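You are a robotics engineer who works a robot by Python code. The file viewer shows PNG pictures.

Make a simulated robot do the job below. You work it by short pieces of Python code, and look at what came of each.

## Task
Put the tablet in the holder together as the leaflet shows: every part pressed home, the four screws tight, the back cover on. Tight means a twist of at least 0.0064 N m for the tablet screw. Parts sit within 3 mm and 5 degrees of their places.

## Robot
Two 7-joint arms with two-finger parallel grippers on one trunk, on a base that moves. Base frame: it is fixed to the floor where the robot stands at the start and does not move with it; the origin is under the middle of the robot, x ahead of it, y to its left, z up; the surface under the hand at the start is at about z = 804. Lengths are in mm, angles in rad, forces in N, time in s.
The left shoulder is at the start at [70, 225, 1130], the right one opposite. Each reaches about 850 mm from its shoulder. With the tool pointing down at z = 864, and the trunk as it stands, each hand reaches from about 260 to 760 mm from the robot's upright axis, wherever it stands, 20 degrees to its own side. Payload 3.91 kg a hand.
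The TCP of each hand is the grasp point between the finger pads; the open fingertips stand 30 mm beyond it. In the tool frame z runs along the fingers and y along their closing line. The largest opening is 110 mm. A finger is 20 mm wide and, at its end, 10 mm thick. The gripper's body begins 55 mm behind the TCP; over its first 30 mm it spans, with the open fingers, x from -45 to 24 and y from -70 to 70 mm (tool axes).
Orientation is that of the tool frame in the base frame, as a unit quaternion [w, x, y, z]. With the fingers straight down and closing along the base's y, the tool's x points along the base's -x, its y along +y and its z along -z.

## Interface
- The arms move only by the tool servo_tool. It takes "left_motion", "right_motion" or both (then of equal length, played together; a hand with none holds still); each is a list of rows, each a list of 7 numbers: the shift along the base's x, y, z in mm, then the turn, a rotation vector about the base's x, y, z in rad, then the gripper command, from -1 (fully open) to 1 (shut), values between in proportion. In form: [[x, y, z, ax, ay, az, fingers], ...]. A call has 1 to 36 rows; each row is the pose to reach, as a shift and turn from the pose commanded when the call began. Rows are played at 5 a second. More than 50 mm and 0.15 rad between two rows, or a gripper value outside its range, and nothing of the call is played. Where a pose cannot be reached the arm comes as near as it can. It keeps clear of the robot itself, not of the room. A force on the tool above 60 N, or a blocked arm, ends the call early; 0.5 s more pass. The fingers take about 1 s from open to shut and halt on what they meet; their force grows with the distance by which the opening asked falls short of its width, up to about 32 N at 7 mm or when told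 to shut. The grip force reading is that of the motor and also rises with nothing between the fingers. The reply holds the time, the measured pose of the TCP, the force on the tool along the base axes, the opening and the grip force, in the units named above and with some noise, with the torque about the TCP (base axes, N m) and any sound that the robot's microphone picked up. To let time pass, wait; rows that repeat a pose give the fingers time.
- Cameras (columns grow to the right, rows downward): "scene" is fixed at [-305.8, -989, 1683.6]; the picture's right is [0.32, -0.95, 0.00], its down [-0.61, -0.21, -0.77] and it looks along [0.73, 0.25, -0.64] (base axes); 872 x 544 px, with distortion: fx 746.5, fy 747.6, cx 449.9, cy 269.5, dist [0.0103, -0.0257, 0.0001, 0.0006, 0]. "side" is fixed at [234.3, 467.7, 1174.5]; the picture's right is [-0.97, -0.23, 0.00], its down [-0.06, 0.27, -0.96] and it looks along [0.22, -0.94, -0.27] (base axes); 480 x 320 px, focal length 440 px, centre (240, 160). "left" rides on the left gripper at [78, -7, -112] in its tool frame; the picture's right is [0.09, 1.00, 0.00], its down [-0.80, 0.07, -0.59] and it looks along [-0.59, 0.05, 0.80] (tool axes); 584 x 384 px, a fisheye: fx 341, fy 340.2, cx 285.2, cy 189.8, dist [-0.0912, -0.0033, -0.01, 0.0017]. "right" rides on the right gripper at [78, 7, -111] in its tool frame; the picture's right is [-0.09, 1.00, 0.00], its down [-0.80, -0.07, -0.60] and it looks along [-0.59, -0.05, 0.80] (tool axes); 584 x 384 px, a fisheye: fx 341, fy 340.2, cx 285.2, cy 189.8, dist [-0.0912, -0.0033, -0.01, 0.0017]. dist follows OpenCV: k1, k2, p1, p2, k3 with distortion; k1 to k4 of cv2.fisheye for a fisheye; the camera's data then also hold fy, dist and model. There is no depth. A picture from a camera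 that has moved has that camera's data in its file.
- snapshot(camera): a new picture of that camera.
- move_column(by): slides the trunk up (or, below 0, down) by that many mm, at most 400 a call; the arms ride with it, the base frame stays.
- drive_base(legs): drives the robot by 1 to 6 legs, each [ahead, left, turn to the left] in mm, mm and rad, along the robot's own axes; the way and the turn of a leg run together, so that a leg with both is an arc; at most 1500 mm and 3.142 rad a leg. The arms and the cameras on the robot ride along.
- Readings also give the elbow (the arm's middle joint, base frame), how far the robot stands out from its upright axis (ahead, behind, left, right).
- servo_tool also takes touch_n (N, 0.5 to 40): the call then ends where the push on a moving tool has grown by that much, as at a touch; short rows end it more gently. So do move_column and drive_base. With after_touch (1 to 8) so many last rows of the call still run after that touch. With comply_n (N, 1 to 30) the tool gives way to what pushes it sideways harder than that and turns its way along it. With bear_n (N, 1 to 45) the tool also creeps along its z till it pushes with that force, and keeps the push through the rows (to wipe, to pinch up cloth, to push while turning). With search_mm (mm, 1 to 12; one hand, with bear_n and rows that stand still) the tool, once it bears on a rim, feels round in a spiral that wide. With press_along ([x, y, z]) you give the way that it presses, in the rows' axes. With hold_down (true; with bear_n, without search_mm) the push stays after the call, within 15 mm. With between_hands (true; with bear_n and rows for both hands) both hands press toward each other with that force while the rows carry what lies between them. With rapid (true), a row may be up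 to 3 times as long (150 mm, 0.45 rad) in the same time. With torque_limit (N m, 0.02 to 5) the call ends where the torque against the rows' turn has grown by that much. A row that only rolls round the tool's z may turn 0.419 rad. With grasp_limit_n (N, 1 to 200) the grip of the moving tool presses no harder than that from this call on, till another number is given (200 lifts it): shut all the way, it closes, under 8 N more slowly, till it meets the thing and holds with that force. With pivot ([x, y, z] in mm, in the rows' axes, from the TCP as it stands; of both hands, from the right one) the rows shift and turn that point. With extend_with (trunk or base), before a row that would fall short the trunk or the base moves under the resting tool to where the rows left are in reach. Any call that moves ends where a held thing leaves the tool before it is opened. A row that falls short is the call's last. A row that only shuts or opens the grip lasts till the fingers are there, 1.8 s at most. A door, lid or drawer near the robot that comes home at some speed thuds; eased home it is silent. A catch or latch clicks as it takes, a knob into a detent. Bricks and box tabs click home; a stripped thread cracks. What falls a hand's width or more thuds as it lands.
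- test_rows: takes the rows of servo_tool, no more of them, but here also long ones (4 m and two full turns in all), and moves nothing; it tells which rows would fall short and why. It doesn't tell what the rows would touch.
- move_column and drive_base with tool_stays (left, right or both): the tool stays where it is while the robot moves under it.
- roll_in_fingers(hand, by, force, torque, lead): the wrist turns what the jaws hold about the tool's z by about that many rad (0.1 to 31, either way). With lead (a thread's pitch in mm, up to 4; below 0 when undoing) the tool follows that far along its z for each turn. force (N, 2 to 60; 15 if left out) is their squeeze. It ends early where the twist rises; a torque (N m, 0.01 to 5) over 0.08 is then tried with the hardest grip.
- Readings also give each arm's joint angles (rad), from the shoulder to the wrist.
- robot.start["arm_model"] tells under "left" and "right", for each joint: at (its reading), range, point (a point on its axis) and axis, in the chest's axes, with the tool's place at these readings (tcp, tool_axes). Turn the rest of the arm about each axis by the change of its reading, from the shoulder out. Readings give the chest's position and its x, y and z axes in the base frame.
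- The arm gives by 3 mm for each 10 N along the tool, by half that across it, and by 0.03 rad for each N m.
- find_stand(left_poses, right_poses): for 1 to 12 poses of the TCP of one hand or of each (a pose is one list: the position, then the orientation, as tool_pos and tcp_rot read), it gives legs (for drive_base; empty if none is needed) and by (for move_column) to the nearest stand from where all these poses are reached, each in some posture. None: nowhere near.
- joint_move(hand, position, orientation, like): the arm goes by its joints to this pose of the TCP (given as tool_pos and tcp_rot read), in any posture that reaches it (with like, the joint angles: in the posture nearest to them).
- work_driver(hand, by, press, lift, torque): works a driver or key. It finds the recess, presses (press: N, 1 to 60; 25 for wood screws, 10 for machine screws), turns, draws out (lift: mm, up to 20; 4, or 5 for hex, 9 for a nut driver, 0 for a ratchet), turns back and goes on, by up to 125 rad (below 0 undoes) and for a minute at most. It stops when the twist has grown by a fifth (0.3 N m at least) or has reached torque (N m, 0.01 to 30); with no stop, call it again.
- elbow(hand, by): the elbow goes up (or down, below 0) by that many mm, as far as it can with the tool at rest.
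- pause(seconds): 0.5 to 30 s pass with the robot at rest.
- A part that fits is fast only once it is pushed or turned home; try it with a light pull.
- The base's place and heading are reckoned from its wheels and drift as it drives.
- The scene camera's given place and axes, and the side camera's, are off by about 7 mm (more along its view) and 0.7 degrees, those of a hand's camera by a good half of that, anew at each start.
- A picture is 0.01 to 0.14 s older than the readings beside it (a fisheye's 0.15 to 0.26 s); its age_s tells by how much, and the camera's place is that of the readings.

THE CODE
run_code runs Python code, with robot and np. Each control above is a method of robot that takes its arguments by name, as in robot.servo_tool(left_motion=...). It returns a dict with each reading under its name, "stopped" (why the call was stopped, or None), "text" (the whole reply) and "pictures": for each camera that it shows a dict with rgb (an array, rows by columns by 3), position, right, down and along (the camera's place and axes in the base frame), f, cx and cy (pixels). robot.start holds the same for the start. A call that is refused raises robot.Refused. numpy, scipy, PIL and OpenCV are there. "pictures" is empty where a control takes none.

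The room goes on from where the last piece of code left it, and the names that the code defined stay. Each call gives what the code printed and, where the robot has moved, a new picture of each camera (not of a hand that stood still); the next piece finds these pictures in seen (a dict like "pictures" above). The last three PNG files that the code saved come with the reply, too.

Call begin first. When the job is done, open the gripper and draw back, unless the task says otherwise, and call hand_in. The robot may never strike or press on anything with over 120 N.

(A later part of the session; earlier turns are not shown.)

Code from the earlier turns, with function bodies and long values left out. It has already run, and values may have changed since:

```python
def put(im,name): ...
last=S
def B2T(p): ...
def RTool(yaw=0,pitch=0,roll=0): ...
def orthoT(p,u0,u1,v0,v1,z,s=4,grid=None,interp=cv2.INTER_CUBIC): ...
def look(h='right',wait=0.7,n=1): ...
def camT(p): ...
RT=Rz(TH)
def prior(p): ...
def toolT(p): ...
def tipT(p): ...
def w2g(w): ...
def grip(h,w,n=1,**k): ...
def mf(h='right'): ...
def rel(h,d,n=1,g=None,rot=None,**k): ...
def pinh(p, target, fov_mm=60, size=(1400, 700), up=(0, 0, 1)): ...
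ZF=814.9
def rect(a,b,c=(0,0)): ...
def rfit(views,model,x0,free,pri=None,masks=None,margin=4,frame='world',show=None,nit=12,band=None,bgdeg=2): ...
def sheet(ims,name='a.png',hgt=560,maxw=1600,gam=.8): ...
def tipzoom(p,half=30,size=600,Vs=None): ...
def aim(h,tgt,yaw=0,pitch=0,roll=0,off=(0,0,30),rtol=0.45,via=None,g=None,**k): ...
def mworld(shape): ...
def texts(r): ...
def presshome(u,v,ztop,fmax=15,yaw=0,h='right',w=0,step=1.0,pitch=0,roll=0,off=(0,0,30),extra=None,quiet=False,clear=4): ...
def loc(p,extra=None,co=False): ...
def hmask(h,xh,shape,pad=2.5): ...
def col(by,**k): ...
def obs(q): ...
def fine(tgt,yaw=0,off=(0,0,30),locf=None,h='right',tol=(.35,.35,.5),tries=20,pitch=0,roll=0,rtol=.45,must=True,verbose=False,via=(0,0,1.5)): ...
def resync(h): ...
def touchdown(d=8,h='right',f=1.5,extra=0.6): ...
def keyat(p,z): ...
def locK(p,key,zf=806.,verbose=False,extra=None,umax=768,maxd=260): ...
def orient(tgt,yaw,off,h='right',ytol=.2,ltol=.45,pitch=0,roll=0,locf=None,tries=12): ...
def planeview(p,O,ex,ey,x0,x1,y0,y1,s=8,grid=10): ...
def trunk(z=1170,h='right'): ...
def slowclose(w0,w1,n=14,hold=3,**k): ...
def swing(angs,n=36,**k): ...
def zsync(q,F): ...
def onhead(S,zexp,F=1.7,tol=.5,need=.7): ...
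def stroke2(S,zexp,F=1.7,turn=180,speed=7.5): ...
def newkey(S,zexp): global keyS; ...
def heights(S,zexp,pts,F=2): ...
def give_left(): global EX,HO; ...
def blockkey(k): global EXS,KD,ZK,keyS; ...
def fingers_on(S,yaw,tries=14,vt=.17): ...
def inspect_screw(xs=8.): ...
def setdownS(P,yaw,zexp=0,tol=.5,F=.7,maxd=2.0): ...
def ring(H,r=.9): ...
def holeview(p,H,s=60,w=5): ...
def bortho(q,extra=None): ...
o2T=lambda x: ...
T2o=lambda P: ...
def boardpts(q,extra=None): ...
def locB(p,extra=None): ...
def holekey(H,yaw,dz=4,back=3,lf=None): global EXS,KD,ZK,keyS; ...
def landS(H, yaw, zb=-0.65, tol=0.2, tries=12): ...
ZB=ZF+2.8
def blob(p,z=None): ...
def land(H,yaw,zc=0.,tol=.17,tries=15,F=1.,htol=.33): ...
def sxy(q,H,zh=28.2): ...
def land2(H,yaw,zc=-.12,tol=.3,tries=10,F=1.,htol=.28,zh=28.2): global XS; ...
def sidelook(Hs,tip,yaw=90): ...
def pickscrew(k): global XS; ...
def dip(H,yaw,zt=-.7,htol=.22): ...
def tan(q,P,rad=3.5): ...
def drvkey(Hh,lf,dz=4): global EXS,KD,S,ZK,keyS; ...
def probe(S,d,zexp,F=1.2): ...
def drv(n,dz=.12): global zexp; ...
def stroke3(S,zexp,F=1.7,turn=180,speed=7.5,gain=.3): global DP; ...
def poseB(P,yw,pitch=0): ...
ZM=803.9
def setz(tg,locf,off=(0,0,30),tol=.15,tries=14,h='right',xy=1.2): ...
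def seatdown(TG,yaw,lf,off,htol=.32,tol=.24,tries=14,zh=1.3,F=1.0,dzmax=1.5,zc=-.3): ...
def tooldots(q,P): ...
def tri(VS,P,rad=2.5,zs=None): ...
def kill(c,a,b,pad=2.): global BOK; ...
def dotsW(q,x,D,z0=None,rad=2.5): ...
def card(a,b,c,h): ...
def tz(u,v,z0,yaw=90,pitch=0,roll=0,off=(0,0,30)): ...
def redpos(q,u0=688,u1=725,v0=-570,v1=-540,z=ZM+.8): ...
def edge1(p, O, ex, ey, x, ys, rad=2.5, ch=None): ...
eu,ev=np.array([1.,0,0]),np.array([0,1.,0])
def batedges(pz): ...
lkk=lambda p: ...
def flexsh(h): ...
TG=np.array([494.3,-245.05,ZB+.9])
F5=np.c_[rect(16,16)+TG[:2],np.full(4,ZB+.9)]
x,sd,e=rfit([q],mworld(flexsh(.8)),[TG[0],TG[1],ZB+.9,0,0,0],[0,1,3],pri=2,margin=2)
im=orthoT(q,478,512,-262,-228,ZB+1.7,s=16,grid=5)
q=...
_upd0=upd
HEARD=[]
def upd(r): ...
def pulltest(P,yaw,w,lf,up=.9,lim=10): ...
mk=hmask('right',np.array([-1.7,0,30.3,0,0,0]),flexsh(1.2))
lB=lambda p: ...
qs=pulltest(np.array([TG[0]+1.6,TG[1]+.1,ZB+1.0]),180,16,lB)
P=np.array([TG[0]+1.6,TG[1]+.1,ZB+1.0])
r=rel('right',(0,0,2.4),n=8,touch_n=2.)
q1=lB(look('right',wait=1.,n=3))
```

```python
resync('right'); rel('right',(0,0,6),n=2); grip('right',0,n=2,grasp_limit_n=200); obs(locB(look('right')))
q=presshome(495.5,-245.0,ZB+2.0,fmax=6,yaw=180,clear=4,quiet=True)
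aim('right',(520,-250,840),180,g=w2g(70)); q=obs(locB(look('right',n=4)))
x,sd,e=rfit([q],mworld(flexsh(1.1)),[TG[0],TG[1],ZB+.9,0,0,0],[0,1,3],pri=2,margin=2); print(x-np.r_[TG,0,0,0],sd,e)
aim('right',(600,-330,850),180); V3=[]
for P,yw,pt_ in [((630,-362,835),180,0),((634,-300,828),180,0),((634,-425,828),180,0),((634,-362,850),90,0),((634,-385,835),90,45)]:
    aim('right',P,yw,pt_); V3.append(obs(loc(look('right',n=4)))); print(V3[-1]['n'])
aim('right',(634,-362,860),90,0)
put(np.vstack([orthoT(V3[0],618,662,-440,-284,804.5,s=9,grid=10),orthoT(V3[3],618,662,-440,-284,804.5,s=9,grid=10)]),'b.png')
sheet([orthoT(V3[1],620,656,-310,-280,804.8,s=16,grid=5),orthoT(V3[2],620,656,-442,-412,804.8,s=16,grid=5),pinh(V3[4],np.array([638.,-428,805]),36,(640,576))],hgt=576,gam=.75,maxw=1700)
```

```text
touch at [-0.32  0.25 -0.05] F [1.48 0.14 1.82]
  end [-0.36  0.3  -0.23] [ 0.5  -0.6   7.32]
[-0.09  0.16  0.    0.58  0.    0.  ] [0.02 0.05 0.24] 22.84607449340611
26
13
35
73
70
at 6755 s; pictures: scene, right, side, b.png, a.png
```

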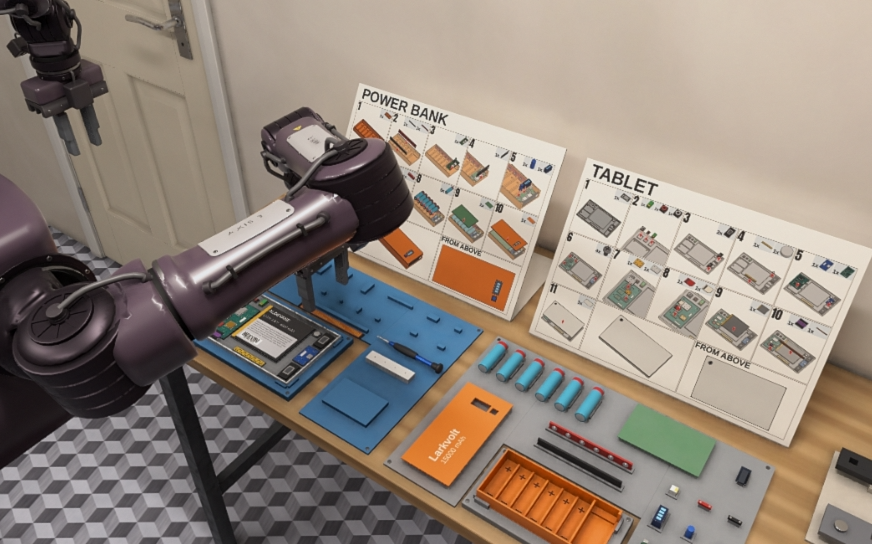

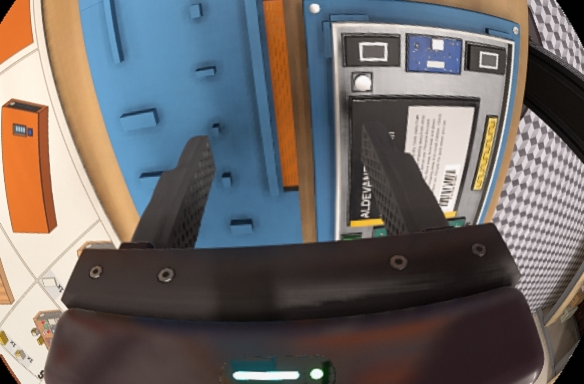

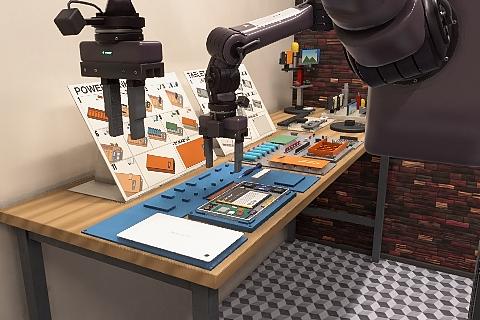

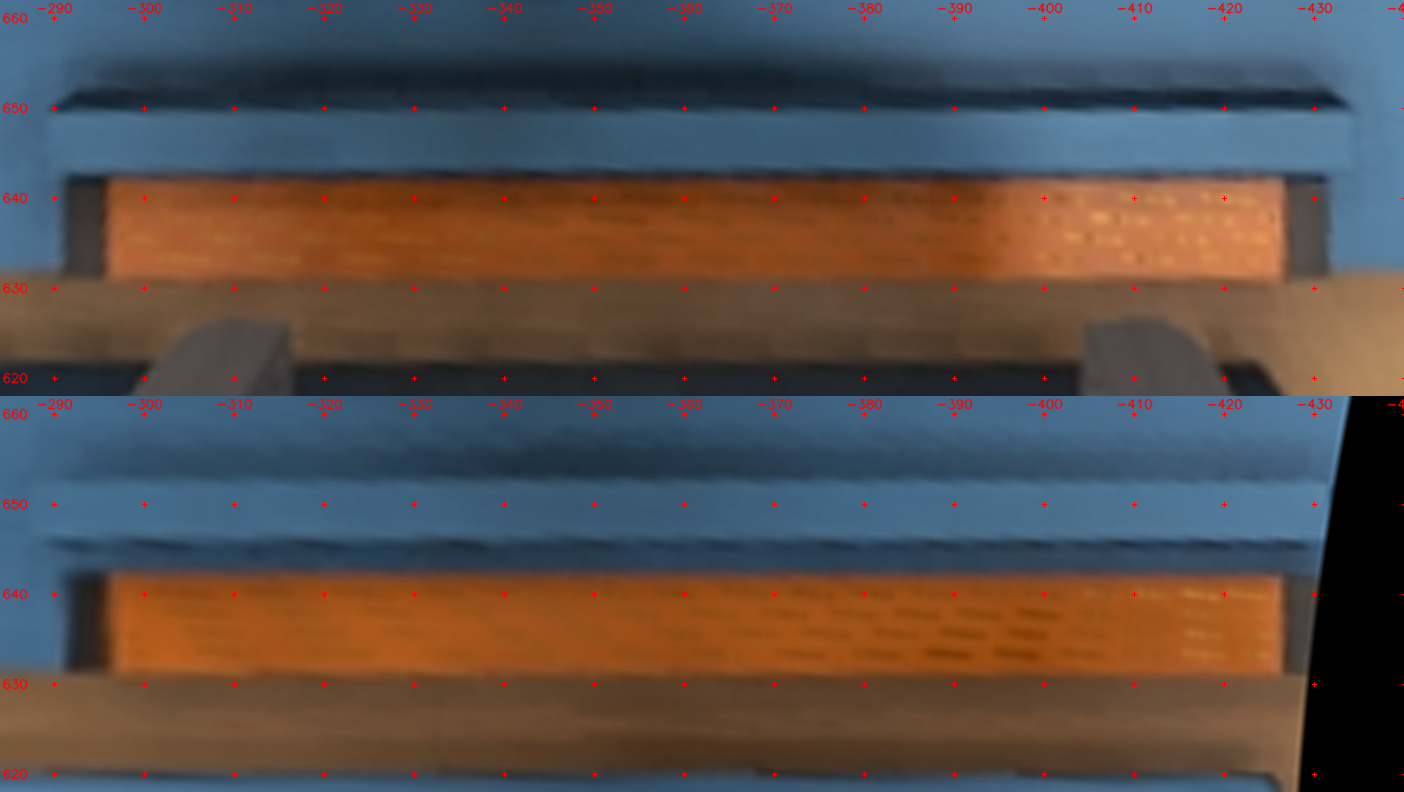

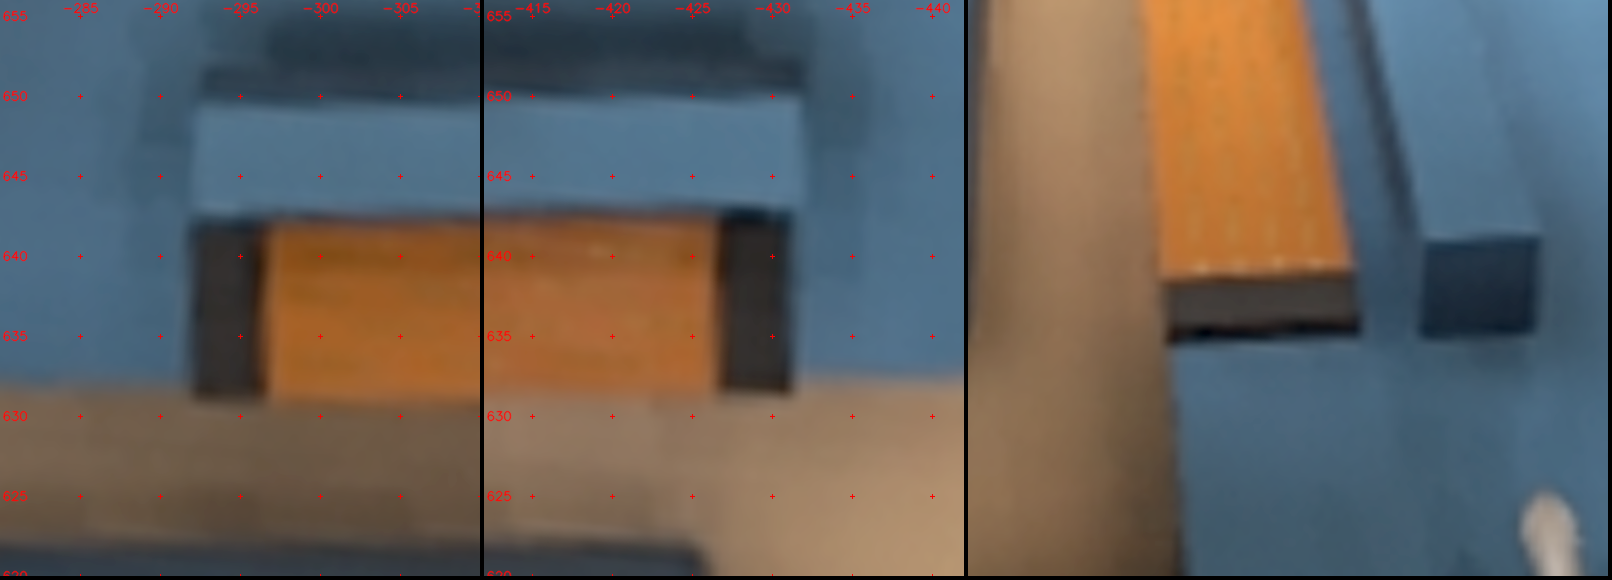

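```python
aim('right',(648.5,-312,830),90,0,g=w2g(13.5),grasp_limit_n=200); grip('right',13.5,n=2); q=obs(loc(look('right',n=3))); print(q['n'],tipT(q),last['right_grip_width'])
aim('right',(648.6,-308,814),90); q=obs(loc(look('right',n=4))); print(q['n'],tipT(q),camT(q)[0]-camT(prior(q['raw']))[0])
O=np.array([0,0,804.9])
print('flex',edge1(q,O,eu,ev,631.2,[-345,-360,-375],ch=[1,0,-1]),edge1(q,O,eu,ev,642.3,[-345,-360,-375],ch=[1,0,-1]))
put(np.hstack([orthoT(q,610,675,-390,-300,804.9,s=8,grid=10),orthoT(q,610,675,-390,-300,810.5,s=8,grid=10)]),'a.png')
```

```text
37 [ 647.09 -313.03  828.35] 13.7
33 [ 648.56 -307.27  814.58] [-0.01 -0.    0.02]
flex [631.23 631.17 631.22] [642.13 642.14 642.16]
at 6760 s; pictures: scene, right, side, a.png
```

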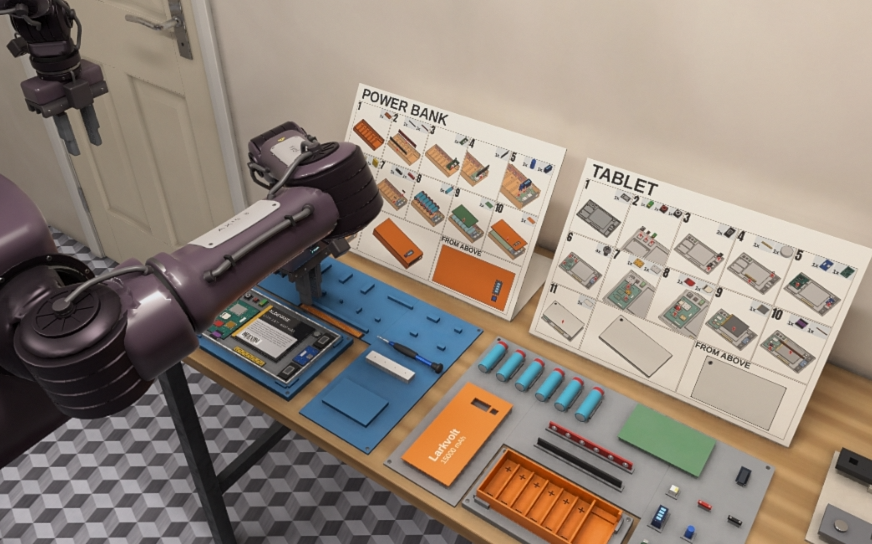

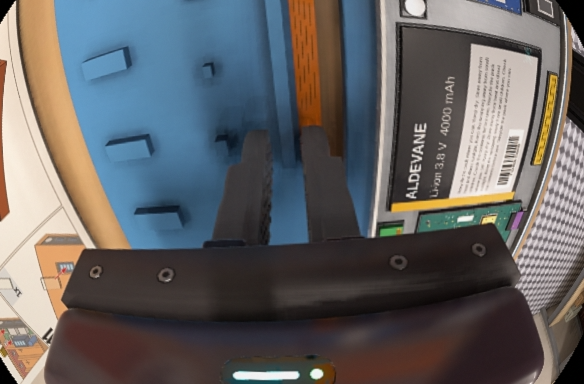

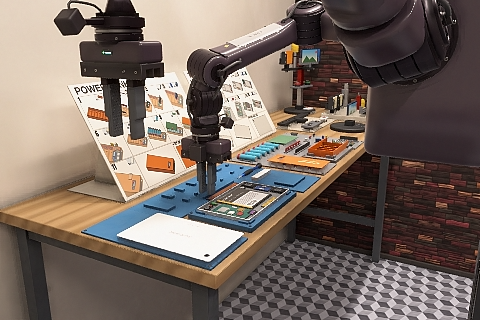

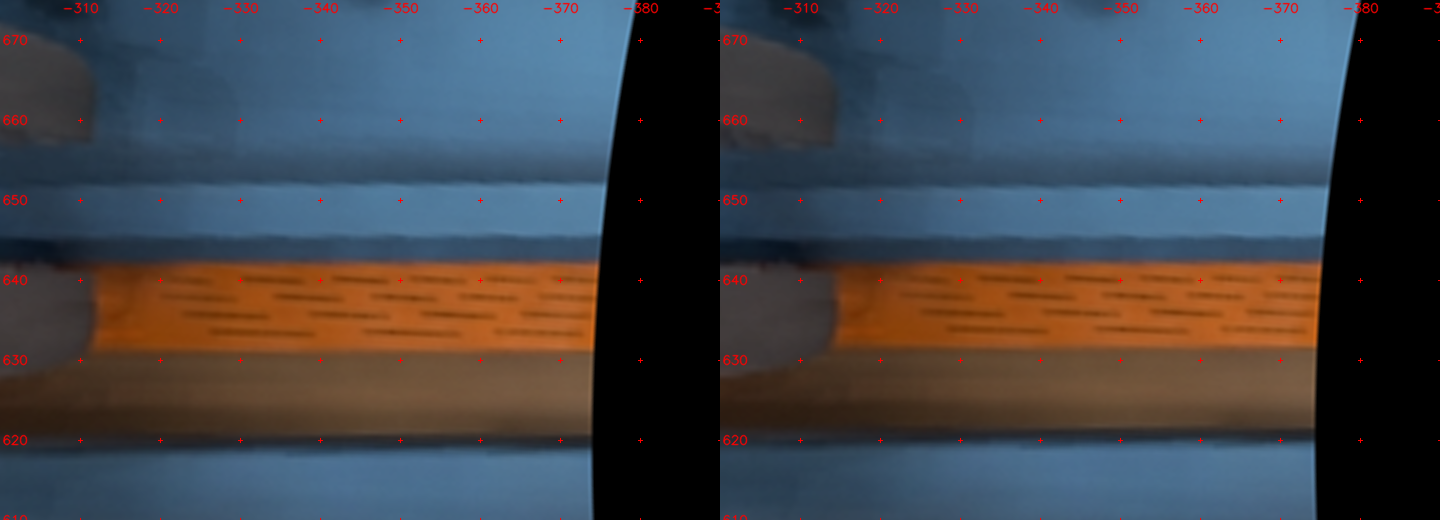

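```python
aim('right',(648.7,-306,808),90,step=2,touch_n=2); q=obs(loc(look('right'))); print(tipT(q),mf())
p=touchdown(6); q0=loc(look('right',n=3)); print(tipT(q0),mf())
r=rel('right',(0,20,0),n=12,bear_n=2.); print(texts(r),B2T(r['right_contact_force'])); q1=loc(look('right',n=3)); print(tipT(q1),mf())
put(np.vstack([orthoT(q,620,660,-380,-265,804.9,s=9,grid=10) for q in (q0,q1)]),'a.png')
```

```text
[ 650.1  -305.49  809.92] [ 0.17 -0.03 -0.02]
[ 650.5  -307.28  804.98] [1.1  0.21 2.09]
[] [-0.22  0.05  2.8 ]
[ 650.3  -286.62  804.84] [-0.24 -0.25  1.97]
at 6771 s; pictures: scene, right, side, a.png
```

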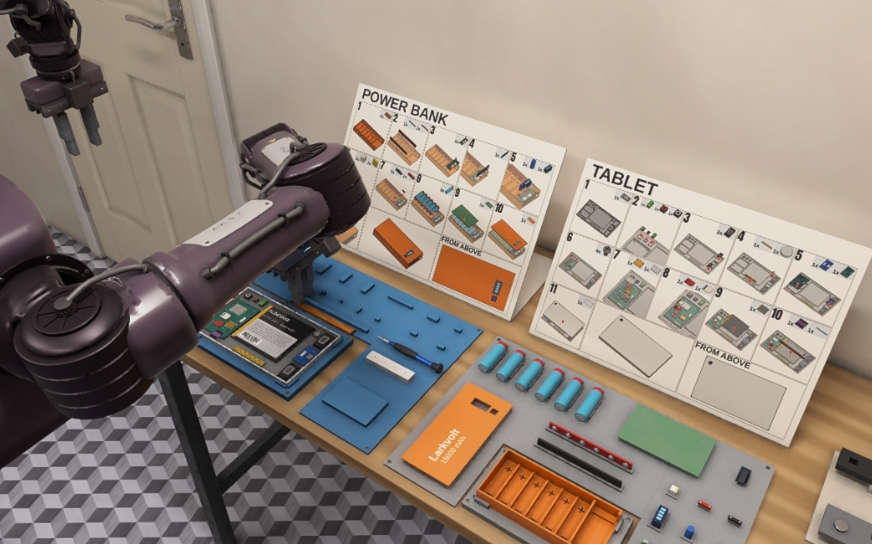

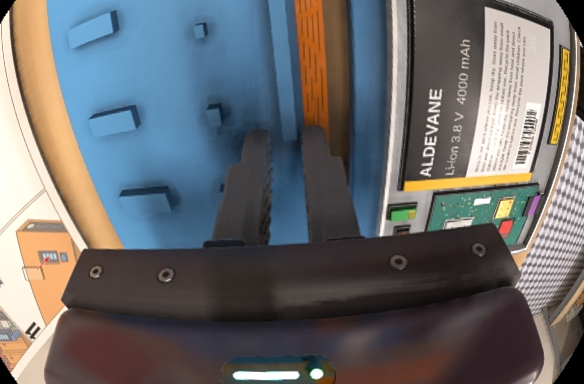

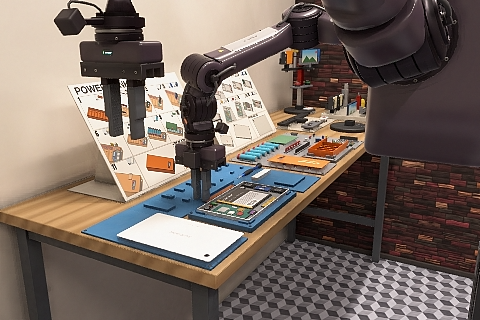

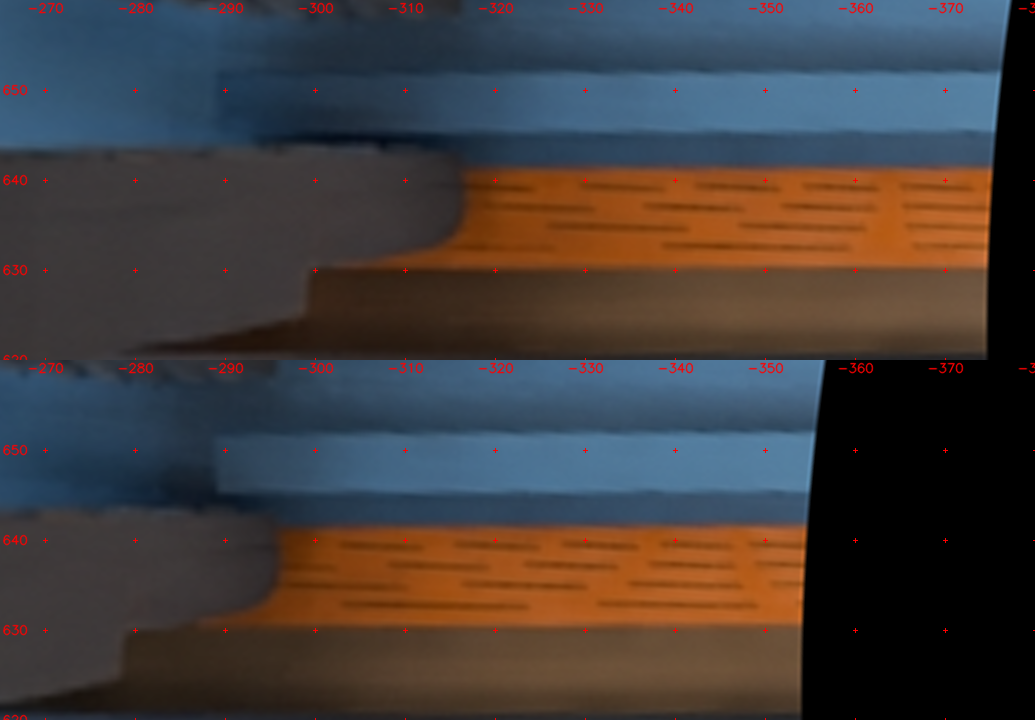

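```python
r=rel('right',(-1,54,0),n=30,bear_n=2.); print(texts(r),B2T(r['right_contact_force'])); q1=loc(look('right',n=2)); print(tipT(q1),mf())
resync('right'); rel('right',(0,0,6),n=3); rel('right',(0,0,20),n=2)
aim('right',(636,-285,840),180,g=w2g(90)); q=obs(loc(look('right',n=3))); print(q['n'])
put(orthoT(q,610,690,-375,-195,804.9,s=8,grid=10),'a.png')
```

```text
[] [ 0.2  -0.36  1.9 ]
[ 649.78 -232.42  804.93] [ 0.66 -0.35  2.13]
19
at 6784 s; pictures: scene, right, side, a.png
```

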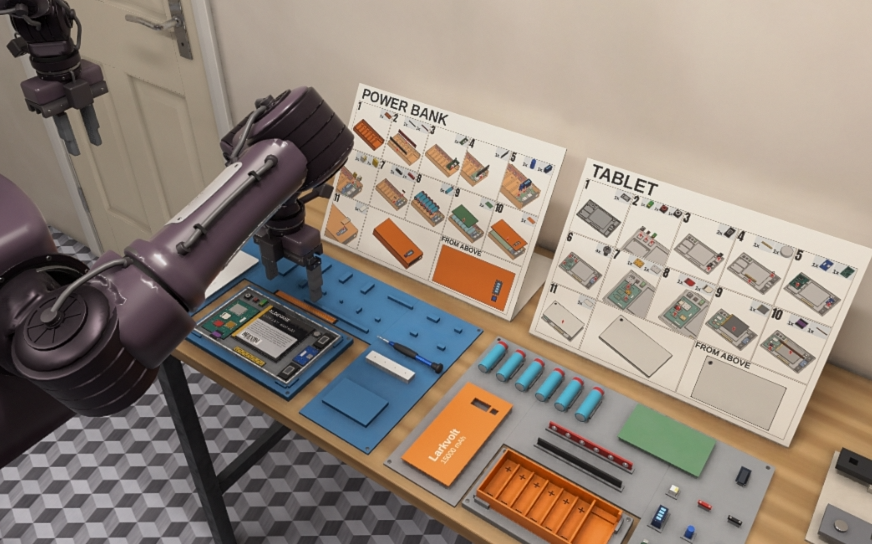

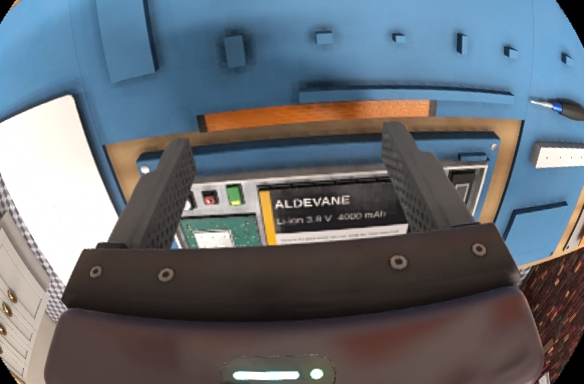

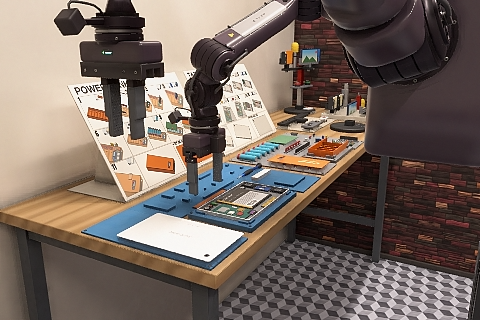

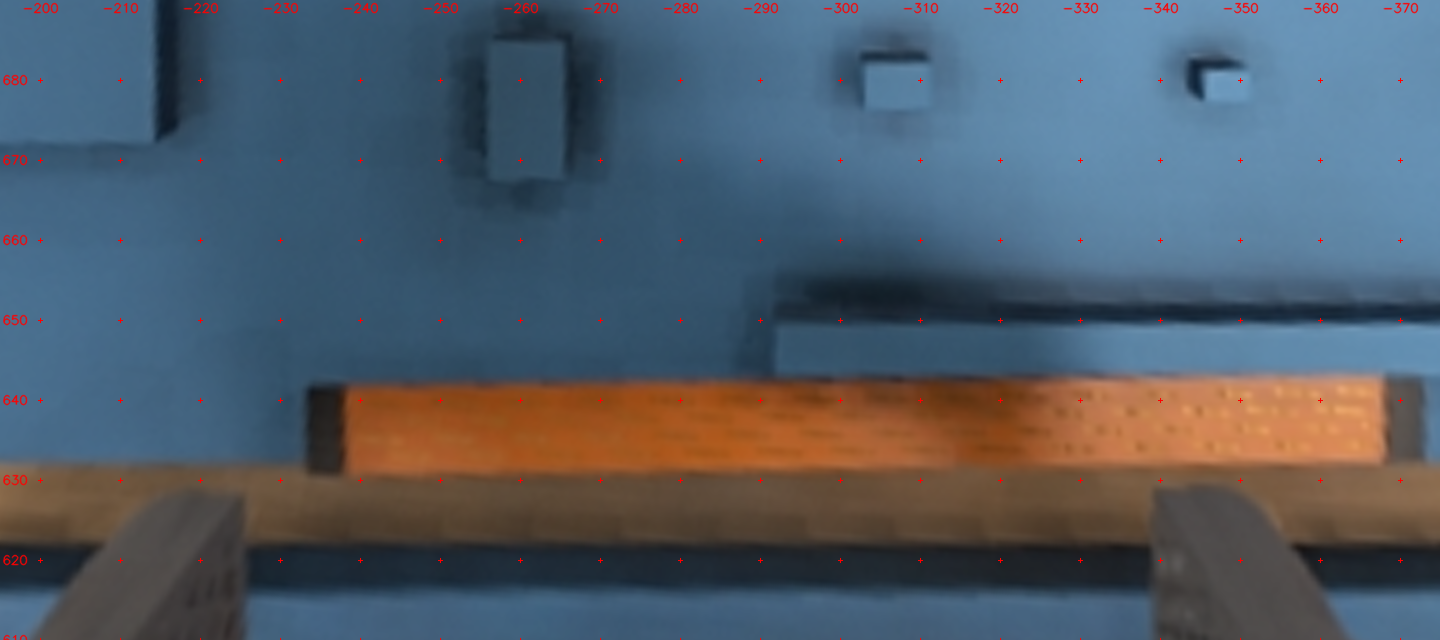

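```python
aim('right',(637,-270,830),90,g=1.); grip('right',0,n=2); obs(loc(look('right'))); aim('right',(637,-270,813),90); obs(loc(look('right'))); aim('right',(637,-270,808.5),90,step=2,touch_n=2); obs(loc(look('right')))
p=touchdown(7); q0=loc(look('right',n=2)); print(tipT(q0),mf())
r=rel('right',(1.5,48,0),n=30,bear_n=2.5); print(texts(r),B2T(r['right_contact_force'])); q1=loc(look('right')); print(tipT(q1),mf())
r=rel('right',(8,0,0),n=10,bear_n=2.5); print(texts(r),B2T(r['right_contact_force'])); q1=loc(look('right')); print(tipT(q1),mf())
resync('right'); rel('right',(0,0,6),n=3); rel('right',(0,0,20),n=2)
aim('right',(636,-262,840),180,g=w2g(90)); q=obs(loc(look('right',n=3))); print(q['n'])
put(orthoT(q,610,690,-355,-175,804.9,s=8,grid=10),'a.png')
```

```text
[ 636.93 -267.69  804.62] [0.39 0.08 2.21]
[] [ 0.07 -1.43  3.4 ]
[ 637.94 -221.08  804.48] [ 0.35 -0.5   2.37]
[] [-0.68  0.23  2.6 ]
[ 645.77 -220.8   804.46] [-0.56 -0.04  2.32]
33
at 6812 s; pictures: scene, right, side, a.png
```

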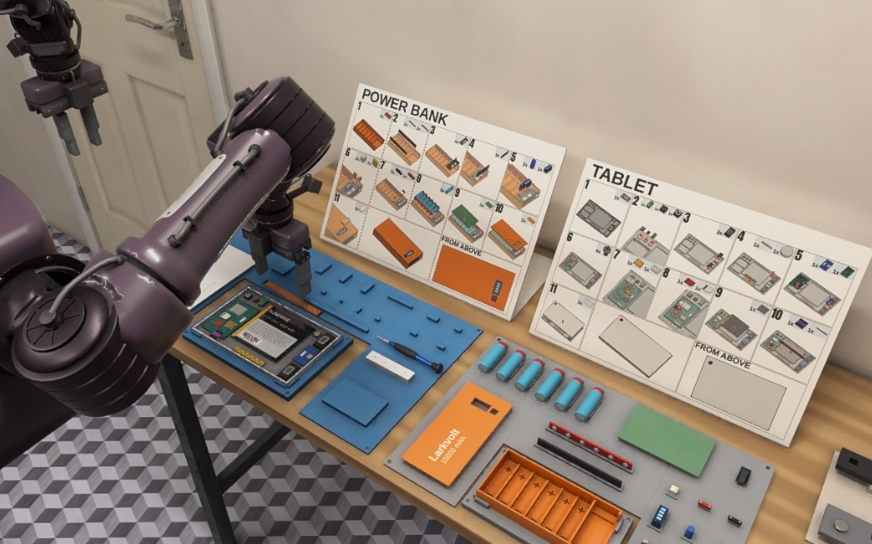

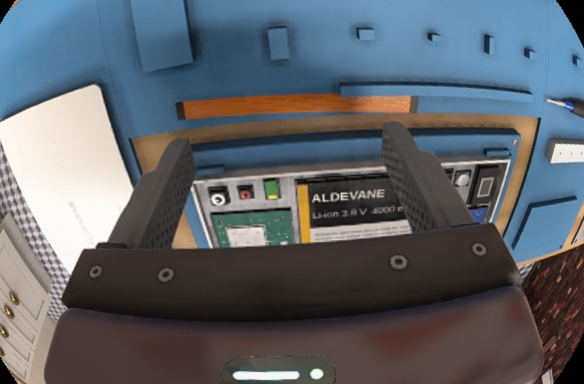

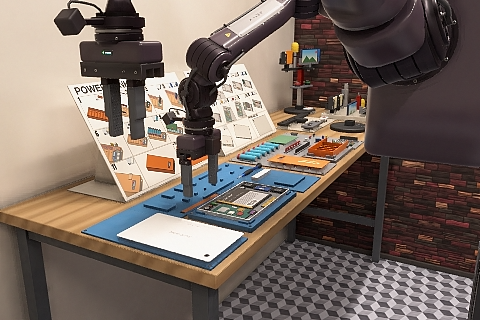

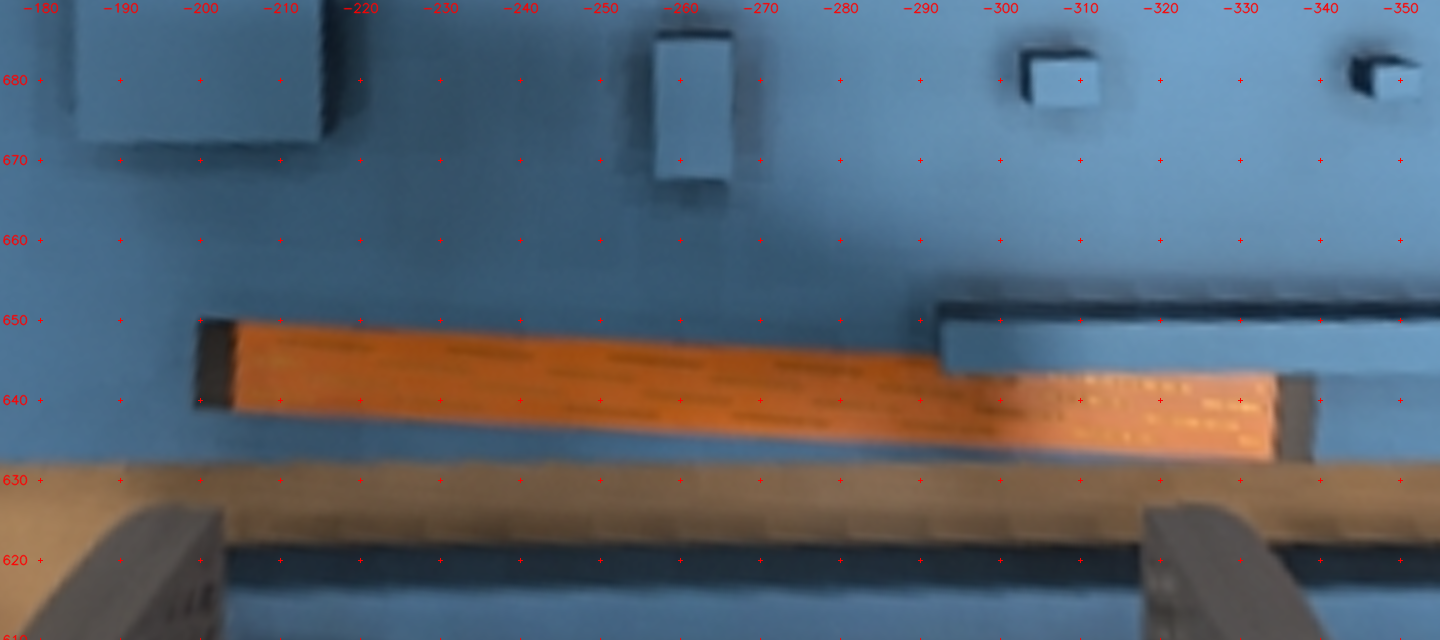

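```python
def flexline(q,O,ex,ey,xs,half=5.5):
    # centre offset (along ey) of the orange strip at stations along ex
    a=edge1(q,O,ey,ex,half,xs,rad=3,ch=[1,0,-1]); b=edge1(q,O,ey,ex,-half,xs,rad=3,ch=[1,0,-1]); return (a+b)/2,a-b
yw=90-2.75; c=np.array([641.2,-269.3,ZM]); Rr=RT.T@RTool(yw); tg=c+Rr[:,0]*7+[0,0,.05]
aim('right',tg+[0,0,25],yw,g=w2g(15.5)); grip('right',15.5,n=2); obs(loc(look('right'))); aim('right',tg+[0,0,9],yw); q=obs(loc(look('right',n=3)))
print(q['n'],tipT(q)-tg,flexline(q,c+[0,0,1.],Rr[:,0],Rr[:,1],[-35,-15,25,45]))
q=fine(tg+[0,0,7.5],yw,tol=(.5,.8,1.)); rel('right',(0,0,-4),n=4,touch_n=2); q=obs(loc(look('right'))); print(tipT(q)-tg,mf())
p=touchdown(7); key=keyat(look('right',n=4),ZM); lkk=lambda p:locK(p,key,zf=808,maxd=230)
o,wd=flexline(key,c+[0,0,1.],Rr[:,0],Rr[:,1],[-35,-15,25,45]); print(tipT(key)-tg,o,wd)
rel('right',(0,0,2.5),n=2); q=obs(lkk(look('right'))); print(tipT(q)-tg,q['n'],q['rms'])
sheet([tipzoom(key,half=70)])
```

```text
29 [-0.42  0.48  8.49] (array([0.38, 0.35, 0.38, 0.4 ]), array([10.97, 10.98, 11.06, 10.9 ]))
fine 2 [-0.1   0.38  0.24] [87.41  0.23  0.1 ] n 29 0.04 F [-0.12 -0.1  -0.26]
[0.39 0.13 4.27] [ 0.1  -0.12 -0.4 ]
touch: read z 804.12 [-0.6   0.63  1.57]
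[-0.32  1.38 -0.05] [0.62 0.61 0.58 0.62] [10.93 10.92 11.02 10.91]
[0.27 1.8  2.35] 159 0.0719799303458717
at 6830 s; pictures: scene, right, side, a.png
```

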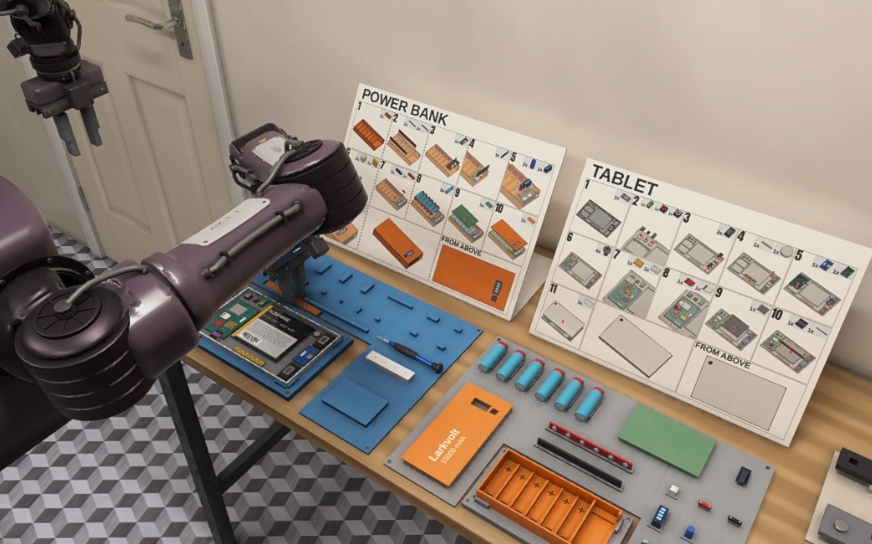

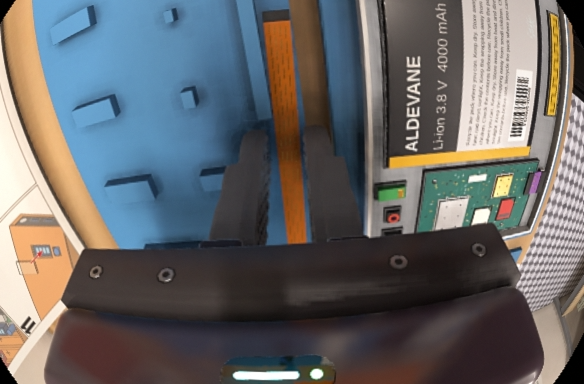

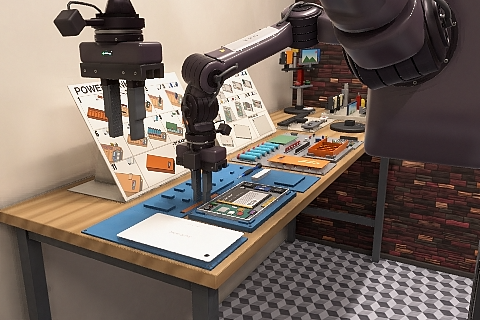

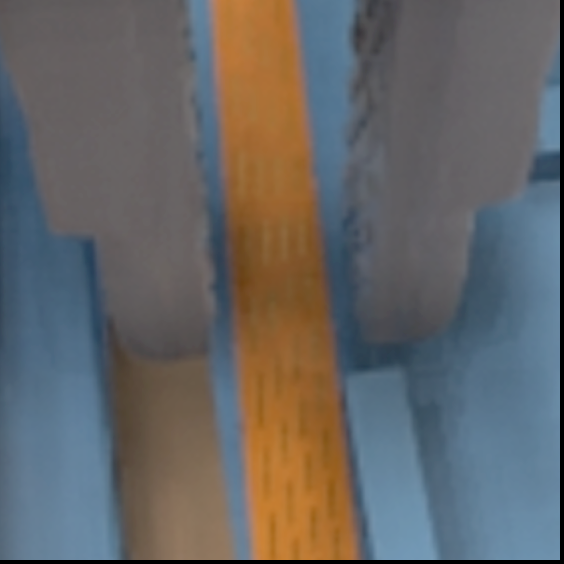

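```python
tg=c+Rr[:,0]*7+Rr[:,1]*.85+[0,0,.05]
q=fine(tg+[0,0,1.7],yw,locf=lkk,tol=(.35,.8,.7))
col(-(q['err'][2]+1.7)-.1); q=lkk(look('right',n=2)); print(tipT(q)-tg,mf())
if tipT(q)[2]-tg[2]>.15: col(-.5); q=lkk(look('right',n=2)); print(tipT(q)-tg,mf())
r=slowclose(15,5,n=10,hold=4,grasp_limit_n=10); qg=lkk(look('right',n=3)); print(last['right_grip_width'],last['right_grip_force'],tipT(qg)-tg,mf())
zb=30+max(0,tipT(qg)[2]-ZM)
def heldflex(q,zt=29.1):
    t,R=toolT(q); O=t+R@[0,0,zt]; o,wd=flexline(q,O,R[:,0],R[:,1],[-45,-30,20,35,50]); e=edge1(q,O,R[:,0],R[:,1],58.3,[0],rad=4,ch=[1,0,-1]); print('  y',o,'w',wd,'boundary',e); return o,wd,e
heldflex(qg)
rel('right',(-2,0,2),n=4); rel('right',(0,0,14),n=7); p=prior(look('right',n=5)); print(last['right_grip_width']); heldflex(p)
t,R=toolT(p); put(planeview(p,t+R@[0,0,29.1],R[:,0],R[:,1],-60,75,-12,12,s=11,grid=10),'a.png')
```

```text
fine 5 [0.34 0.04 0.22] [87.46  0.22  0.02] n 157 0.07 F [ 0.2  -0.07  0.09]
[-0.25 -0.22  0.15] [-0.16  0.02  0.21]
[-0.07 -0.11  0.  ] [-0.86 -0.88  1.96]
9.9 8.0 [-0.42  0.    0.04] [-0.17 -0.2   2.03]
  y [-0.44 -0.37 -0.11 -0.15 -0.24] w [10.25 10.37 10.97 10.87 10.8 ] boundary [57.58]
9.9
  y [-0.46 -0.37 -0.23 -0.16 -0.16] w [10.24 10.4  11.03 11.03 11.09] boundary [57.58]
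at 6850 s; pictures: scene, right, left, side, a.png
```

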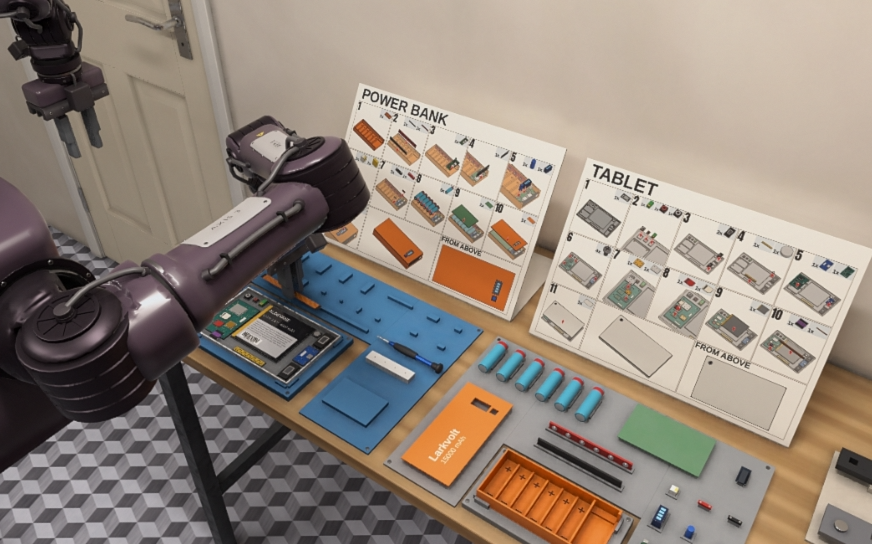

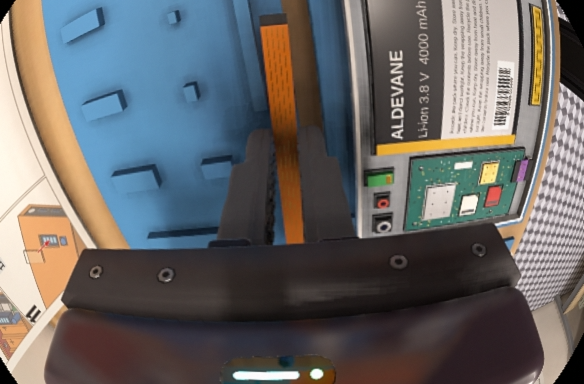

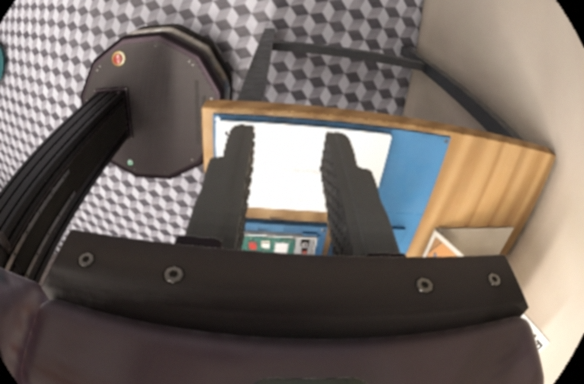

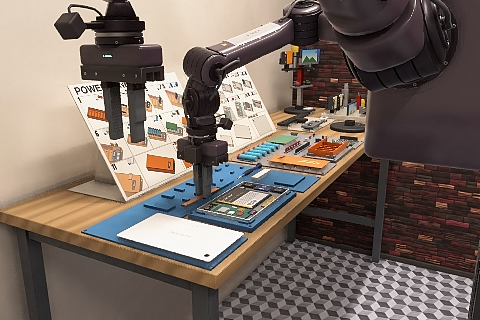

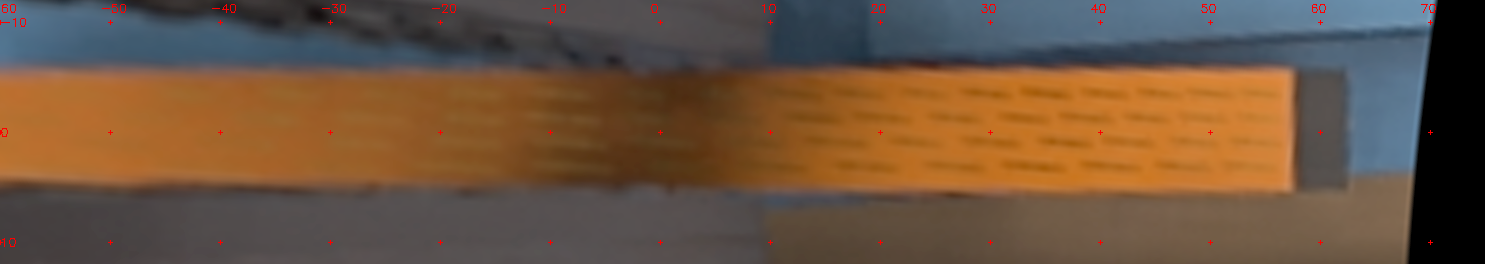

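```python
shH=[(rect(139.8,11),0,1.)]; xh=np.array([-7.4,-.18,30.02,0,0,0]); EX=hmask('right',xh,shH); lB=lambda p:locB(p,EX)
TG=np.array([543.28,-320.55,ZF+3.9])
aim('right',(638,-280,845),yw,step=8); aim('right',TG+[0,0,26],90,off=xh[:3],step=12); trunk(1165); q=obs(lB(look('right'))); print(q['n'],q['nb'])
aim('right',TG+[0,0,10],90,off=xh[:3],step=8); q=obs(lB(look('right',n=3))); print(q['n'],q['nb'],q['rms'],camT(q)[0]-camT(prior(q['raw']))[0]); heldflex(q)
q=orient(TG+[0,0,5],90,xh[:3],locf=lB,ytol=.17,ltol=.35,tries=15)
q=seatdown(TG,90,lB,xh[:3],zc=0,dzmax=1.0,tol=.35,zh=1.8,htol=.4,tries=8); heldflex(q)
CU=np.c_[rect(12,4)+[543.28,-388.03],np.full(4,ZF+3.8)]
put(orthoT(q,525,562,-398,-270,ZF+4.9,s=11,grid=5),'a.png')
```

```text
46 0
46 0 9.0 [-0.36 -0.    0.18]
  y [-0.43 -0.4  -0.12 -0.15 -0.17] w [10.11 10.23 11.04 11.2  11.07] boundary [57.57]
orient 7 [-0.24 -0.06  0.08]
  down [ 0.05 -0.45  0.1 ] [90.07  0.04 -0.28] [-0.09  0.03  0.39] 45
  down [ 0.17 -0.24  0.07] [90.06  0.04 -0.29] [-0.28 -0.78  1.96] 45
  y [-0.42 -0.39 -0.13 -0.14 -0.16] w [10.15 10.22 10.86 11.16 11.07] boundary [57.55]
at 6874 s; pictures: scene, right, side, a.png
```

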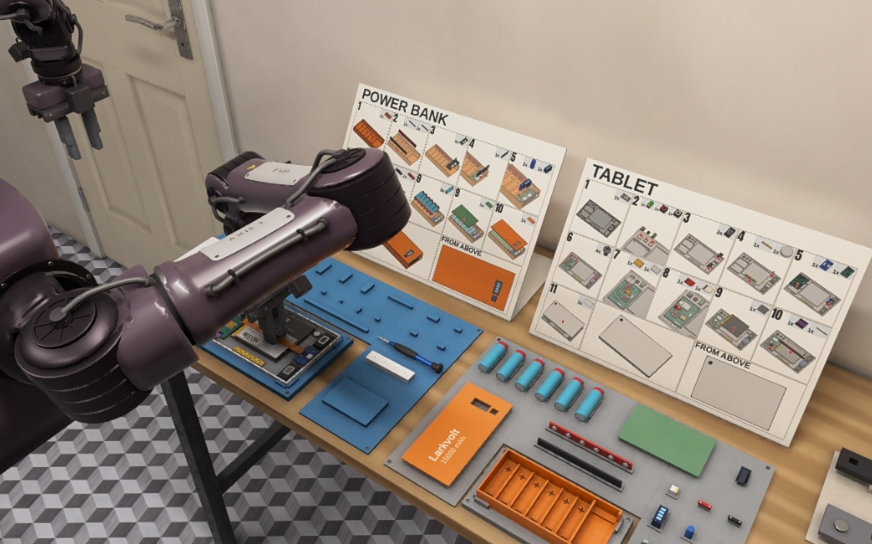

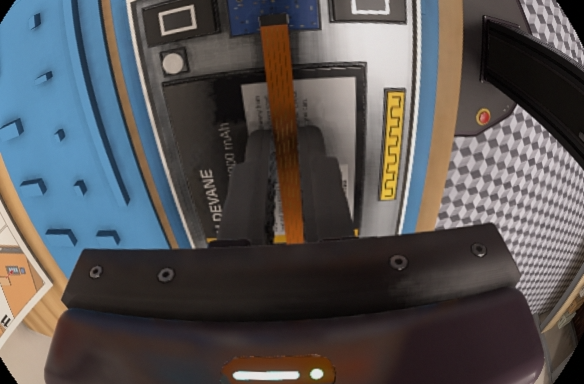

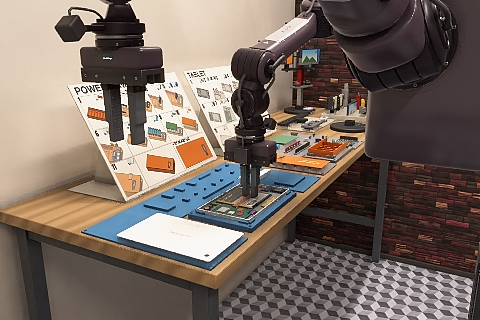

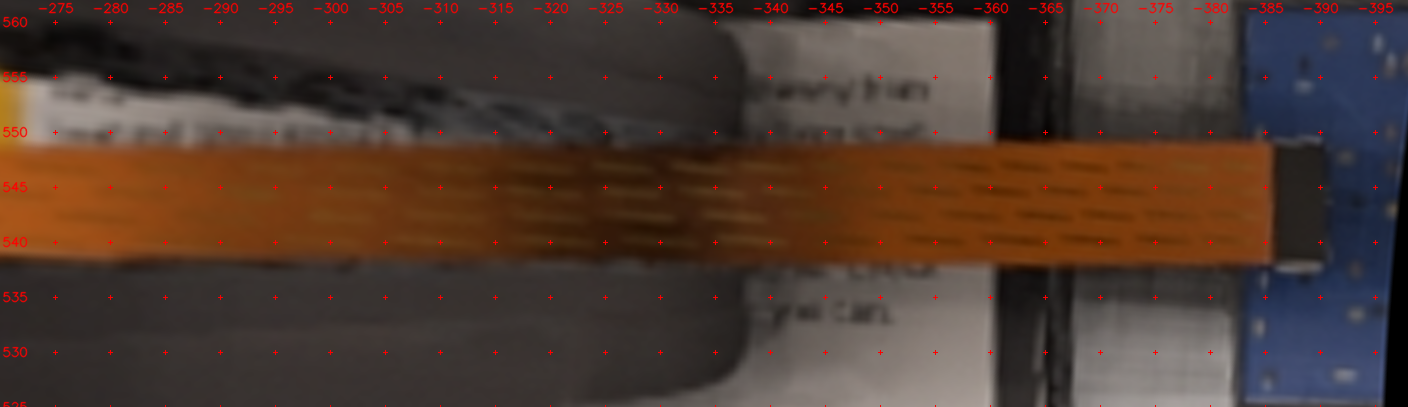

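```python
slowclose(7,15,n=10,hold=3); q=lB(look('right',n=2)); print(last['right_grip_width'],mf())
col(7); EX=None; rel('right',(0,0,8),n=2); grip('right',70,grasp_limit_n=200,n=2)
aim('right',(535,-253,832),180); qa=obs(locB(look('right',n=4))); aim('right',(535,-388,832),180); qb=obs(loc(look('right',n=4))); print(qa['n'],qb['n'])
for q,vv,s_ in [(qa,-255.4,-1),(qb,-385.6,1)]:
    O=np.array([543.28,vv,ZF+4.9]); print(flexline(q,O,ev,eu,[s_*6,s_*14]),edge1(q,O,ev,eu,0,[0],ch=[1,0,-1]))
sheet([orthoT(qa,530,556,-268,-242,ZF+4.6,s=22,grid=5),orthoT(qb,530,556,-399,-373,ZF+4.6,s=22,grid=5)],hgt=572,gam=.75)
```

```text
14.7 [ 0.49 -0.1   1.84]
107 92
(array([0.33, 0.3 ]), array([11.27, 10.63])) [-0.33]
(array([0.66, 0.67]), array([11.18, 11.11])) [-0.23]
at 6888 s; pictures: scene, right, left, side, a.png
```

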